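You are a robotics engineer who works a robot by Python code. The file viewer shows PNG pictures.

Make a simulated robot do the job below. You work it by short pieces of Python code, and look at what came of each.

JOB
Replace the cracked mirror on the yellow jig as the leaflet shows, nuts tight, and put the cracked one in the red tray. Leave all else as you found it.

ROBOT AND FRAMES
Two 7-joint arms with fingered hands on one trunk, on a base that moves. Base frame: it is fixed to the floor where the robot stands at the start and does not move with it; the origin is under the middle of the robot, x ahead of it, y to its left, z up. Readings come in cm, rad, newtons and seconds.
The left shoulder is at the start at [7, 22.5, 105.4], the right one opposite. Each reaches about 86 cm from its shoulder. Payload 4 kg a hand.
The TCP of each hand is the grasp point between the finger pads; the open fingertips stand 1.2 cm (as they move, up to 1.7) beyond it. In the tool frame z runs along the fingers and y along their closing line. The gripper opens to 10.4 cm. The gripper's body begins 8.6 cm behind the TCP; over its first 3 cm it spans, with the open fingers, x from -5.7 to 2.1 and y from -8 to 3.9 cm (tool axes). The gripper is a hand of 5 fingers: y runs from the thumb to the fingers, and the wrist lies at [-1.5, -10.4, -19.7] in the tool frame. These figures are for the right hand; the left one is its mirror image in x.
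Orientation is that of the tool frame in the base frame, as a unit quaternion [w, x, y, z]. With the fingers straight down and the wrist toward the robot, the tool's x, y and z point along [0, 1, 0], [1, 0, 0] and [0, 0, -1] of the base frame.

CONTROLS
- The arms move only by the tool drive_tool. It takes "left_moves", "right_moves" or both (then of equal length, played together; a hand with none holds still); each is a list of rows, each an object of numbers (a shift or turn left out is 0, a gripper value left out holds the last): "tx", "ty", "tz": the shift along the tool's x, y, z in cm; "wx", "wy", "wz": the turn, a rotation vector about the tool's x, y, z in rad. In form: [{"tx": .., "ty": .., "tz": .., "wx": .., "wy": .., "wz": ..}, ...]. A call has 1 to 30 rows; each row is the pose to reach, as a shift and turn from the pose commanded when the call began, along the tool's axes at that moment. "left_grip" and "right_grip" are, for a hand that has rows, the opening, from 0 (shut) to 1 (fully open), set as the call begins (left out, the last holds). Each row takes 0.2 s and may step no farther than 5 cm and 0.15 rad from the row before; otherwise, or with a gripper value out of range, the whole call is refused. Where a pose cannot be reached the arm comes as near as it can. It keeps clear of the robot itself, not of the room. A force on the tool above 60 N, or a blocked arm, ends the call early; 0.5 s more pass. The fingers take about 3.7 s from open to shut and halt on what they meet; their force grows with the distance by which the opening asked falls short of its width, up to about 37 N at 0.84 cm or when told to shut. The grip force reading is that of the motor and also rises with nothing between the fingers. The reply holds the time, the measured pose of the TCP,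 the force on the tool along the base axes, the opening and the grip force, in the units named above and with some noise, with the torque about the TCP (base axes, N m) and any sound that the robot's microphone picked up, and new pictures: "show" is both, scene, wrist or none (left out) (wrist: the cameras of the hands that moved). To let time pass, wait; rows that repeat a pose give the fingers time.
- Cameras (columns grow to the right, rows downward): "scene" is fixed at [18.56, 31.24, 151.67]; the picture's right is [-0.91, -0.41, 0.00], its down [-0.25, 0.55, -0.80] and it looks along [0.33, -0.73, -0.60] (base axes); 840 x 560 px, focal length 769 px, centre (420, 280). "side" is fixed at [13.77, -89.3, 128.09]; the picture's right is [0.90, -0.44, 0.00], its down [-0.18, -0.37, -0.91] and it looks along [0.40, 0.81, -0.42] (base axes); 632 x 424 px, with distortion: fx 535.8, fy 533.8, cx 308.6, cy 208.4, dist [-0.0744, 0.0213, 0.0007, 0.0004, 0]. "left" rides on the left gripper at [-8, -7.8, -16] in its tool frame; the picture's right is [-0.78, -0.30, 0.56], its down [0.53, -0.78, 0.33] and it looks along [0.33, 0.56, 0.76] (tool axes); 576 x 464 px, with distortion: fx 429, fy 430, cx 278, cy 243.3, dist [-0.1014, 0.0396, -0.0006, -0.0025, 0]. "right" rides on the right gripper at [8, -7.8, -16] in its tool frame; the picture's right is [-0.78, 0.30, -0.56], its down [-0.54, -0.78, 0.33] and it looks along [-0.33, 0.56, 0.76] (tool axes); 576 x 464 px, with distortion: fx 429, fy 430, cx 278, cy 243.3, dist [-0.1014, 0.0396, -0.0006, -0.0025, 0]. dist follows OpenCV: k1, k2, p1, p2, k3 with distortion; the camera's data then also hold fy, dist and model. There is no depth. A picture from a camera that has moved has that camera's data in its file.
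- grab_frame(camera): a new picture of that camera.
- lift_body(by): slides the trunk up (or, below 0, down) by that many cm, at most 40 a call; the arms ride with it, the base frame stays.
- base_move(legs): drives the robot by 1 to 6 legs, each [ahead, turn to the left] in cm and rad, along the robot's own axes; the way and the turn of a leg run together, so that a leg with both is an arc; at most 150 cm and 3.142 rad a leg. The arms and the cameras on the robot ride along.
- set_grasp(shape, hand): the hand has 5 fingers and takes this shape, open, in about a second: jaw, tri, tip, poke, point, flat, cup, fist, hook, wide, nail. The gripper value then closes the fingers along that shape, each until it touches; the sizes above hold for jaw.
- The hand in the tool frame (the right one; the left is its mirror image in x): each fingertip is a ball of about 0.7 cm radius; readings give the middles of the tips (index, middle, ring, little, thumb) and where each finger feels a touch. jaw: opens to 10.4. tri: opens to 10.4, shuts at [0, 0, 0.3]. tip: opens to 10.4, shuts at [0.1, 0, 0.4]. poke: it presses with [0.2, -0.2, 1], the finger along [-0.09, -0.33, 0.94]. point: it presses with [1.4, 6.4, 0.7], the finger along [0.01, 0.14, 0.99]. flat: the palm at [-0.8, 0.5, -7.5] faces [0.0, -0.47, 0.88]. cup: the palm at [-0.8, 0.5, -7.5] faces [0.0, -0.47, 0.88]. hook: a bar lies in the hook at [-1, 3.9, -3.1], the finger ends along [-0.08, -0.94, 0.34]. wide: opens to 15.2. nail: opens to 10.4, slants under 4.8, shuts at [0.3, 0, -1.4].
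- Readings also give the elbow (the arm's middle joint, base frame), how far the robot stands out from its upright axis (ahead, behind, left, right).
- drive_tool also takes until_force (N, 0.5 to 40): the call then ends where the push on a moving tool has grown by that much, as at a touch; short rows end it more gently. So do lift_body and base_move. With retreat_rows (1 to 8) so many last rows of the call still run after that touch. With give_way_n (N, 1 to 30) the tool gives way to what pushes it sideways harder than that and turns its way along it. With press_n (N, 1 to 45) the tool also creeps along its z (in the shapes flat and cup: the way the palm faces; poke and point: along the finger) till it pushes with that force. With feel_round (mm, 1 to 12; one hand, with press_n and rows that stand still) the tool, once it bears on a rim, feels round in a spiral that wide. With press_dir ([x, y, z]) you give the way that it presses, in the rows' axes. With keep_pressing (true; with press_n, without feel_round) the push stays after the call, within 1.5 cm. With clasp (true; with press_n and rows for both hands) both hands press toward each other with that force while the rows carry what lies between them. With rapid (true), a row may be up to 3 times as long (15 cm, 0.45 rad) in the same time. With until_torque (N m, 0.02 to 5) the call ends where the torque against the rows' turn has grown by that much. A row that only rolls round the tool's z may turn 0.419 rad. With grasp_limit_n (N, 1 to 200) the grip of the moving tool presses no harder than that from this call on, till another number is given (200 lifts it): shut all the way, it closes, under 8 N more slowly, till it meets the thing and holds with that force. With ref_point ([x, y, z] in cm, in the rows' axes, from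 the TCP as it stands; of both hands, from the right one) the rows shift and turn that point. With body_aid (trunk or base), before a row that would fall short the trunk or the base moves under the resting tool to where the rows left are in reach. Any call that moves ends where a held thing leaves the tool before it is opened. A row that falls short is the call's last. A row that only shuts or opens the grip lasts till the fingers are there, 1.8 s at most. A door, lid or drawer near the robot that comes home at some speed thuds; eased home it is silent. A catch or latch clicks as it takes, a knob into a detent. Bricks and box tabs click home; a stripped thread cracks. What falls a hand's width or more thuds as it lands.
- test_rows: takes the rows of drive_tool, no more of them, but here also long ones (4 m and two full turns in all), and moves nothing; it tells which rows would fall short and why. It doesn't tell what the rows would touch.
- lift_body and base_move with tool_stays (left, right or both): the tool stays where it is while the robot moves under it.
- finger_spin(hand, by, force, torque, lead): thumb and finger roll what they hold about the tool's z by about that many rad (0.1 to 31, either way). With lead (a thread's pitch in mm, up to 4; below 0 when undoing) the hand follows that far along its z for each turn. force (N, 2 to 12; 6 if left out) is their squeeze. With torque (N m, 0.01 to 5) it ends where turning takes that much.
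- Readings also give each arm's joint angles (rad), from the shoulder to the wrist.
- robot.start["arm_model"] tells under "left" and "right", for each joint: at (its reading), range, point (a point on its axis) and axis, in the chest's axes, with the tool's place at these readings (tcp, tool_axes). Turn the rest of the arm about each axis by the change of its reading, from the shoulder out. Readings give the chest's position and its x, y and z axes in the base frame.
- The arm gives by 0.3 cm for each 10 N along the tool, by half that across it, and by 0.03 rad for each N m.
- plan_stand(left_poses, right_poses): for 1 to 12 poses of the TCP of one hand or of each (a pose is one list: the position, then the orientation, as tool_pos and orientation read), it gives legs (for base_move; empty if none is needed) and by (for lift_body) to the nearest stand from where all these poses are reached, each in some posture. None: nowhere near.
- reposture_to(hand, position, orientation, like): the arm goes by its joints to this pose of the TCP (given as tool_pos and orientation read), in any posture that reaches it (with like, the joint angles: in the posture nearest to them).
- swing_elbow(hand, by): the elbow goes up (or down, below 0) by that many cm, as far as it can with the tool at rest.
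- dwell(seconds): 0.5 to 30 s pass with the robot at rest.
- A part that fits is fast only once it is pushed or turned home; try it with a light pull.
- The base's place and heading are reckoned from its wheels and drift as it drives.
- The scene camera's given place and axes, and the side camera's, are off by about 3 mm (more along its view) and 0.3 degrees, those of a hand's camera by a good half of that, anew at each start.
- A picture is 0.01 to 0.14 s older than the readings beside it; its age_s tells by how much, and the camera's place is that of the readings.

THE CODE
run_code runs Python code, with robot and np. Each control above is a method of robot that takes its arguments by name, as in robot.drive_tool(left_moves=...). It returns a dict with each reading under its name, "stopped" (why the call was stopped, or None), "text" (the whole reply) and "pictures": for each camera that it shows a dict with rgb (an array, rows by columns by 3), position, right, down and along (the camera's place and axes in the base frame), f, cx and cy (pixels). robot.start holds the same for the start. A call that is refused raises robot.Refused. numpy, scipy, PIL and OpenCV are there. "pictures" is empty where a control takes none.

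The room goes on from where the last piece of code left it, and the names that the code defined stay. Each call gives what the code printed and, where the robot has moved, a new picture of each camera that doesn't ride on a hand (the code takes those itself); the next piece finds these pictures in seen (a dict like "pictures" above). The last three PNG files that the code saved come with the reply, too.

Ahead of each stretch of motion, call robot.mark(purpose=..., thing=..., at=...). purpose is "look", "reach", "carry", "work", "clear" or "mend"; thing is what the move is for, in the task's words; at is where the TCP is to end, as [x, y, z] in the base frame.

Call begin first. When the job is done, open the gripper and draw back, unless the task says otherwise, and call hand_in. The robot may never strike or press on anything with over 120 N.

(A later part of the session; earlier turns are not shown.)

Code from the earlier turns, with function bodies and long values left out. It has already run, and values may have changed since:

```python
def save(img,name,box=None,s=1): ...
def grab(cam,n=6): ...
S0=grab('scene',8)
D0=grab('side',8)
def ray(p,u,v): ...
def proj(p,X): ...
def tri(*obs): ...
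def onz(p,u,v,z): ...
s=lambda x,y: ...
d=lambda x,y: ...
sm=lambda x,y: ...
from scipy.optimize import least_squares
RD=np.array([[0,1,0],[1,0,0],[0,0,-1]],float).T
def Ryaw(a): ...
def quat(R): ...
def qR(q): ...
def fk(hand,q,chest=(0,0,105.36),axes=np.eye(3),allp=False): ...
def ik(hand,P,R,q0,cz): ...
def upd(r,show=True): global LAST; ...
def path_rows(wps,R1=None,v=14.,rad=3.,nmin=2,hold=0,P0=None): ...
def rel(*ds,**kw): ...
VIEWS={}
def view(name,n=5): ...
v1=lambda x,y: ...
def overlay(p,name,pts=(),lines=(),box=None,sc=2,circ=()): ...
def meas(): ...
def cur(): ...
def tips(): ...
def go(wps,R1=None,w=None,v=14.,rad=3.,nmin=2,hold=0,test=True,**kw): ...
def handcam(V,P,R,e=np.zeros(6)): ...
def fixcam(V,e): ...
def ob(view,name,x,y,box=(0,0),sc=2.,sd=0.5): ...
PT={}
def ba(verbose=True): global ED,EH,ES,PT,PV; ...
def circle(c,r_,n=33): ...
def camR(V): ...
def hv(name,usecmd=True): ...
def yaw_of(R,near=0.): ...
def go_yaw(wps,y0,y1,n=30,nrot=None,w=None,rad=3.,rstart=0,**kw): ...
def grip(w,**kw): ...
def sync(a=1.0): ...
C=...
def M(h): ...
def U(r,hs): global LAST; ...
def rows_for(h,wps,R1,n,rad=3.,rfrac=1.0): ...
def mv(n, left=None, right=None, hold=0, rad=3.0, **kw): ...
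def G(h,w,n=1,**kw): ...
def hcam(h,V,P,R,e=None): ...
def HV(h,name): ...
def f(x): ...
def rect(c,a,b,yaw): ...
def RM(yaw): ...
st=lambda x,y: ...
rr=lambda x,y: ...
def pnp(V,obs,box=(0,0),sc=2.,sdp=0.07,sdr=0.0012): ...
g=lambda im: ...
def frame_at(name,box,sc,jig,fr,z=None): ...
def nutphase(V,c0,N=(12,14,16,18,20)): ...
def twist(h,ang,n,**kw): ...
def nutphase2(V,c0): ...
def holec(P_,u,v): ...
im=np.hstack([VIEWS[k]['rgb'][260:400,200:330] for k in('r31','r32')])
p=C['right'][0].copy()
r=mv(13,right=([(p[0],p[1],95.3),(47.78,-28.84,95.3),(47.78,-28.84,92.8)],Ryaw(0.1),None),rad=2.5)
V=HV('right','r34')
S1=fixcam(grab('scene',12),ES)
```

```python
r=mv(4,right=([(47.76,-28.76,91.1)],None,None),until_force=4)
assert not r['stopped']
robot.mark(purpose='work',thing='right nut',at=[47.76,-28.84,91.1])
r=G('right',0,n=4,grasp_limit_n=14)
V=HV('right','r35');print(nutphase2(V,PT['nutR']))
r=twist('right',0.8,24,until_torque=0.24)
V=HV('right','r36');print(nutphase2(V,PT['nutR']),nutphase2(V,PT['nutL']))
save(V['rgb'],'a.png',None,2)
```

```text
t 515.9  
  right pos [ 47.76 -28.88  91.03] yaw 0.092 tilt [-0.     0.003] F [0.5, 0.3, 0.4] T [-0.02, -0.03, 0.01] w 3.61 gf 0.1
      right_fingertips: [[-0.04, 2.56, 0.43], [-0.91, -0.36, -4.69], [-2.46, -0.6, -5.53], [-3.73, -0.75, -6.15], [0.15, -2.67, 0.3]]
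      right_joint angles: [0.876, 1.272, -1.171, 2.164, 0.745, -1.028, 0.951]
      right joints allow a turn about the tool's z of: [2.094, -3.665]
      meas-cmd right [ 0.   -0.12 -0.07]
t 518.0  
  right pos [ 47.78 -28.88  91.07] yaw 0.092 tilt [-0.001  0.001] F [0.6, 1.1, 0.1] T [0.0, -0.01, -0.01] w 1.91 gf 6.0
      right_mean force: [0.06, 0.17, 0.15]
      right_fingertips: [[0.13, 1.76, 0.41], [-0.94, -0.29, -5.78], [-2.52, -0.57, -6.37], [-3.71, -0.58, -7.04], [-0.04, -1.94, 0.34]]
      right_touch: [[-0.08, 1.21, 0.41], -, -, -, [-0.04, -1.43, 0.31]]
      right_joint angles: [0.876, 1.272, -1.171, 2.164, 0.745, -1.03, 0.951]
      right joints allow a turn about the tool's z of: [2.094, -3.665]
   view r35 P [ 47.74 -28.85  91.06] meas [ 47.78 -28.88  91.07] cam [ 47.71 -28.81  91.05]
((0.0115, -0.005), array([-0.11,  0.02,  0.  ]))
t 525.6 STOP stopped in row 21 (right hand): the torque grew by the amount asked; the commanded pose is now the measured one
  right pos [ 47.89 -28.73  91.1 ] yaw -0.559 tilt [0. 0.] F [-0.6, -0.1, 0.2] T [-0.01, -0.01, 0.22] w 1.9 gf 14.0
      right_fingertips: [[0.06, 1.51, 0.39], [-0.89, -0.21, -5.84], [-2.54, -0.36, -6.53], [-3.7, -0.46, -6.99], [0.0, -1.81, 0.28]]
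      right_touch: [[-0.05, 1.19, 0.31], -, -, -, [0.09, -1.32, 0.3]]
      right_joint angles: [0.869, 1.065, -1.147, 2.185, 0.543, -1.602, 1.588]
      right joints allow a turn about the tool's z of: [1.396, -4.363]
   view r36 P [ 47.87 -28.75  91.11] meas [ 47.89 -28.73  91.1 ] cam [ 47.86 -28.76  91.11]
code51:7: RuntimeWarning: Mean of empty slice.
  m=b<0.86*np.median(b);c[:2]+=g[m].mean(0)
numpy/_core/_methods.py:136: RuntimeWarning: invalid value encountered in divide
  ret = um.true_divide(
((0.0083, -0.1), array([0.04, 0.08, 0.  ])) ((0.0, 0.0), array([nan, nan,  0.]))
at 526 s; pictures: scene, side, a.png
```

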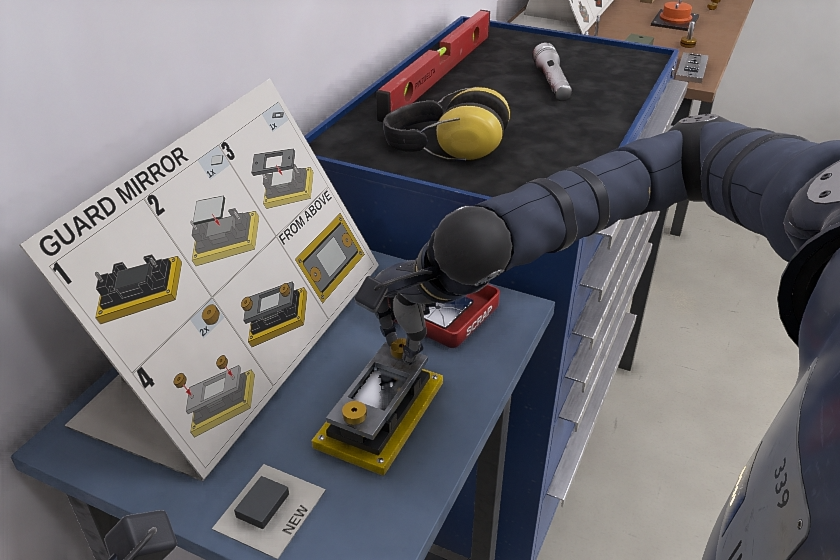

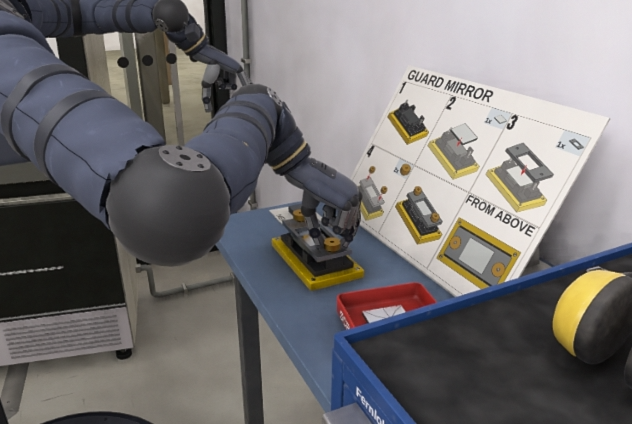

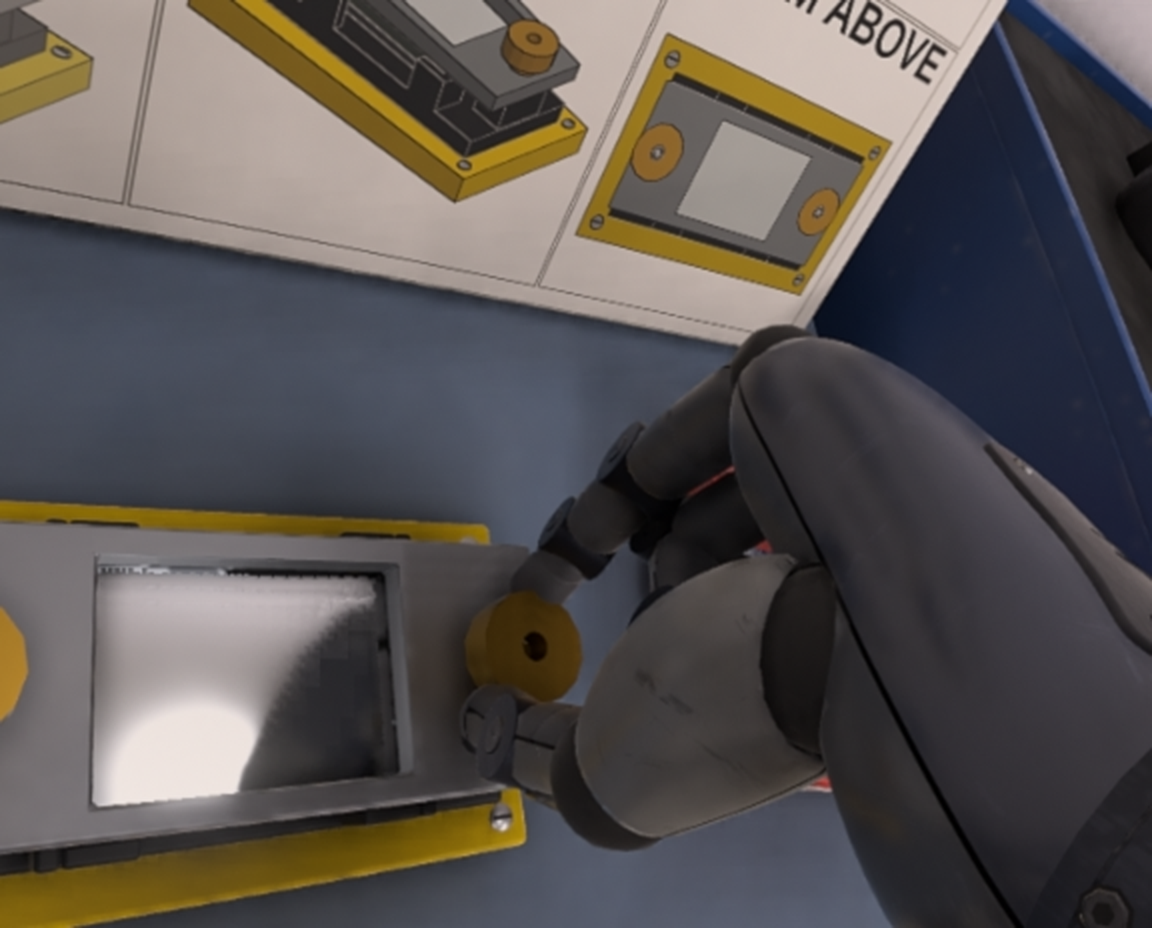

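```python
from scipy.ndimage import shift as ndshift, gaussian_filter
def sh(A,Bm,box):
    x0,y0,x1,y1=box
    def ft(P_):
        a=P_['f32'][y0-4:y1+4,x0-4:x1+4];return gaussian_filter((a[...,0]-a[...,2])/(a.sum(-1)+30),0.8)
    a,b=ft(A),ft(Bm)
    f=lambda x:(ndshift(a,(x[1],x[0]),order=3,mode='nearest')*x[2]+x[3]-b)[4:-4,4:-4].ravel()
    return least_squares(f,[0.01,0.01,1,0],diff_step=1e-2).x.round(3)
print('scene L',sh(S0,S1,(339,398,370,428)),'R',sh(S0,S1,(387,335,416,361)),'yellow',sh(S0,S1,(370,455,395,478)))
D1=fixcam(grab('side',12),ED)
print('side R',sh(D0,D1,(326,234,338,255)),'yellow',sh(D0,D1,(300,272,330,294)))
```

```text
scene L [-0.006  0.098  0.99   0.002] R [-0.016  0.191  0.991  0.004] yellow [-0.043  0.07   0.997  0.001]
side R [-0.165  0.163  0.926  0.03 ] yellow [-0.096  0.101  0.983 -0.001]
at 526 s; pictures: none, as the robot has not moved
```

```python
V=VIEWS['r36'];C['right']=[V['P'].copy(),V['R'].copy()]
robot.mark(purpose='clear',thing='right nut',at=[42,-42,108])
r=G('right',4.0)
p=C['right'][0].copy()
r=mv(12,right=([(p[0],p[1],98),(42,-42,108)],RD,10.4),rad=3)
S1=fixcam(grab('scene',8),ES);D1=fixcam(grab('side',8),ED)
save(np.hstack([S0['rgb'][245:490,290:510],S1['rgb'][245:490,290:510]]),'a.png',None,3.4)
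save(np.clip(np.abs(S1['f32']-S0['f32'])*3,0,255).astype(np.uint8),'b.png',None,1.4)
save(np.hstack([D0['rgb'][190:335,260:445],D1['rgb'][190:335,260:445]]),'c.png',None,4)
```

```text
t 527.1  
  right pos [ 47.89 -28.73  91.08] yaw -0.565 tilt [0. 0.] F [0.0, -0.1, -0.2] T [-0.03, -0.01, -0.02] w 4.01 gf 0.1
      right_mean force: [0.0, -0.02, 0.27]
      right_fingertips: [[0.04, 2.68, 0.42], [-0.96, -0.36, -4.84], [-2.5, -0.69, -5.68], [-3.73, -0.87, -6.27], [0.0, -2.79, 0.29]]
      right_joint angles: [0.869, 1.063, -1.147, 2.183, 0.543, -1.607, 1.593]
      right joints allow a turn about the tool's z of: [1.396, -4.363]
t 529.9  
  right pos [ 41.92 -42.27 108.01] yaw -0.011 tilt [ 0.001 -0.004] F [1.0, -0.8, 0.1] T [-0.04, -0.03, 0.01] w 9.86 gf 0.1
      right_fingertips: [[-0.02, 5.73, 0.24], [-0.87, -0.32, -4.78], [-2.44, -0.71, -5.54], [-3.68, -0.93, -6.18], [0.02, -5.92, 0.24]]
      right_joint angles: [1.079, 1.789, -0.935, 2.199, 1.428, -1.056, 0.536]
      right joints allow a turn about the tool's z of: [1.047, -2.094]
      meas-cmd right [-0.08 -0.27  0.01]
at 530 s; pictures: scene, side, a.png, b.png, c.png
```

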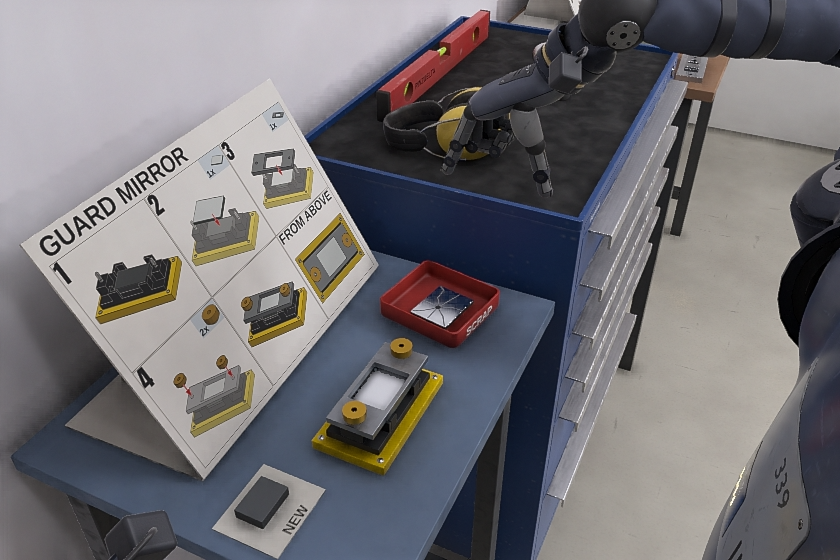

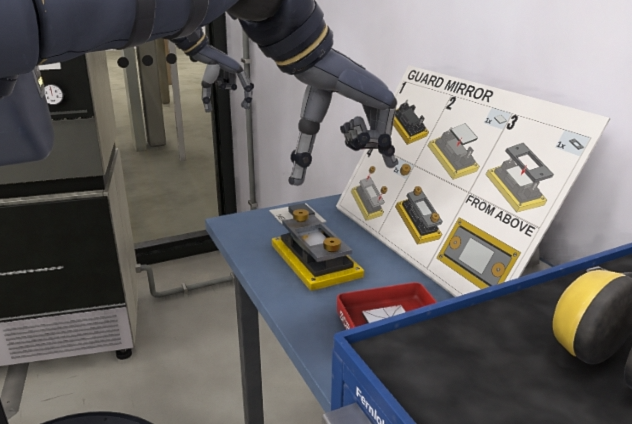

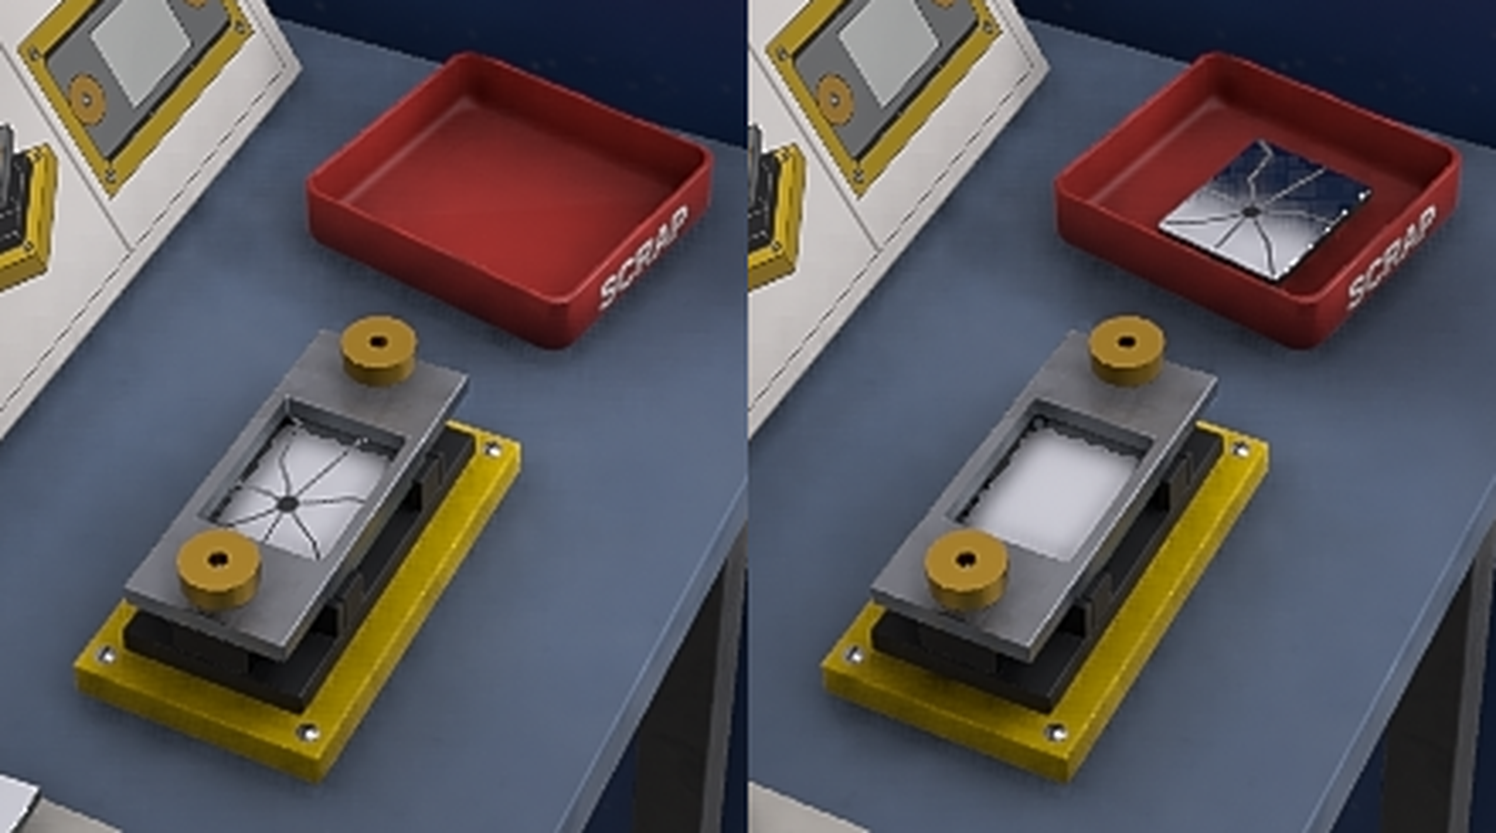

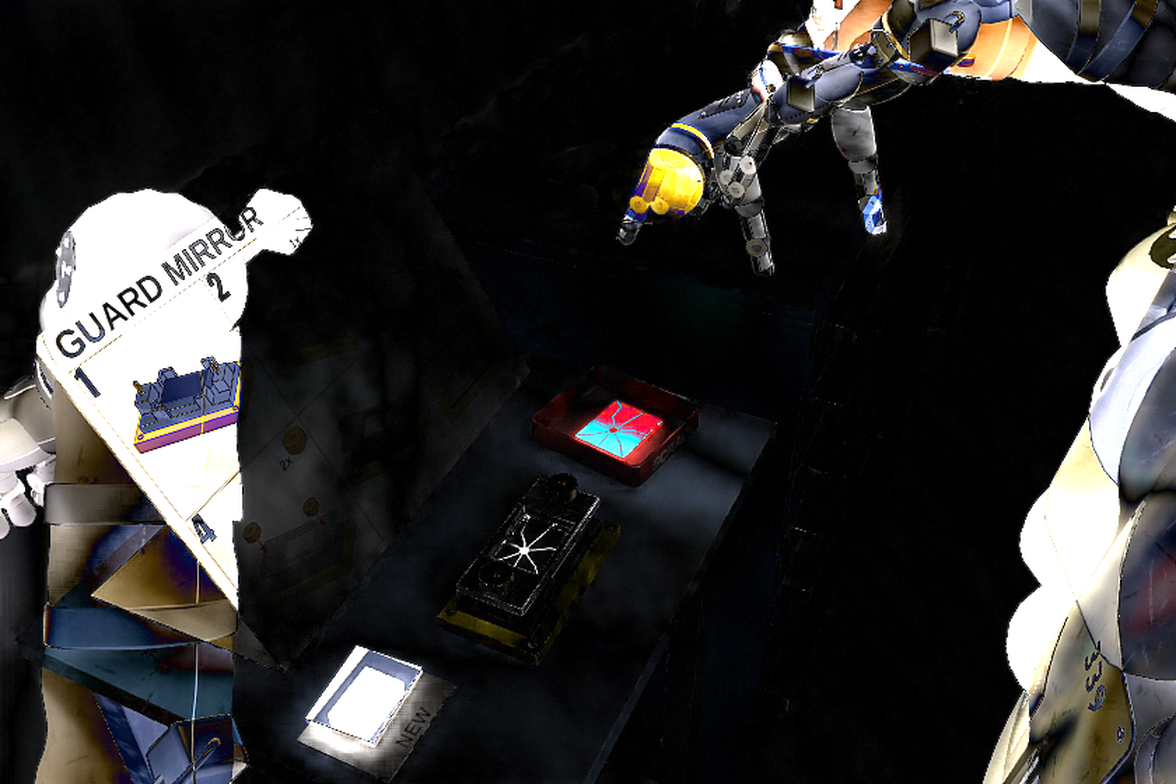

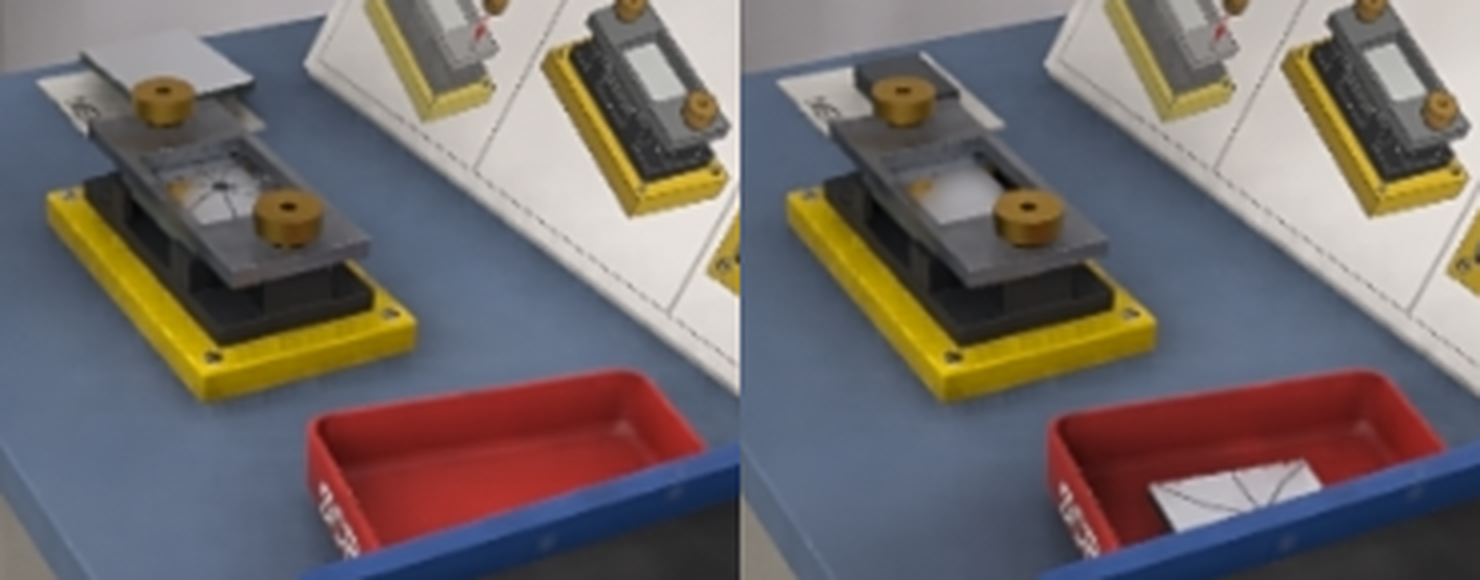

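Request:
hand_in()

```text
Handed in.
```

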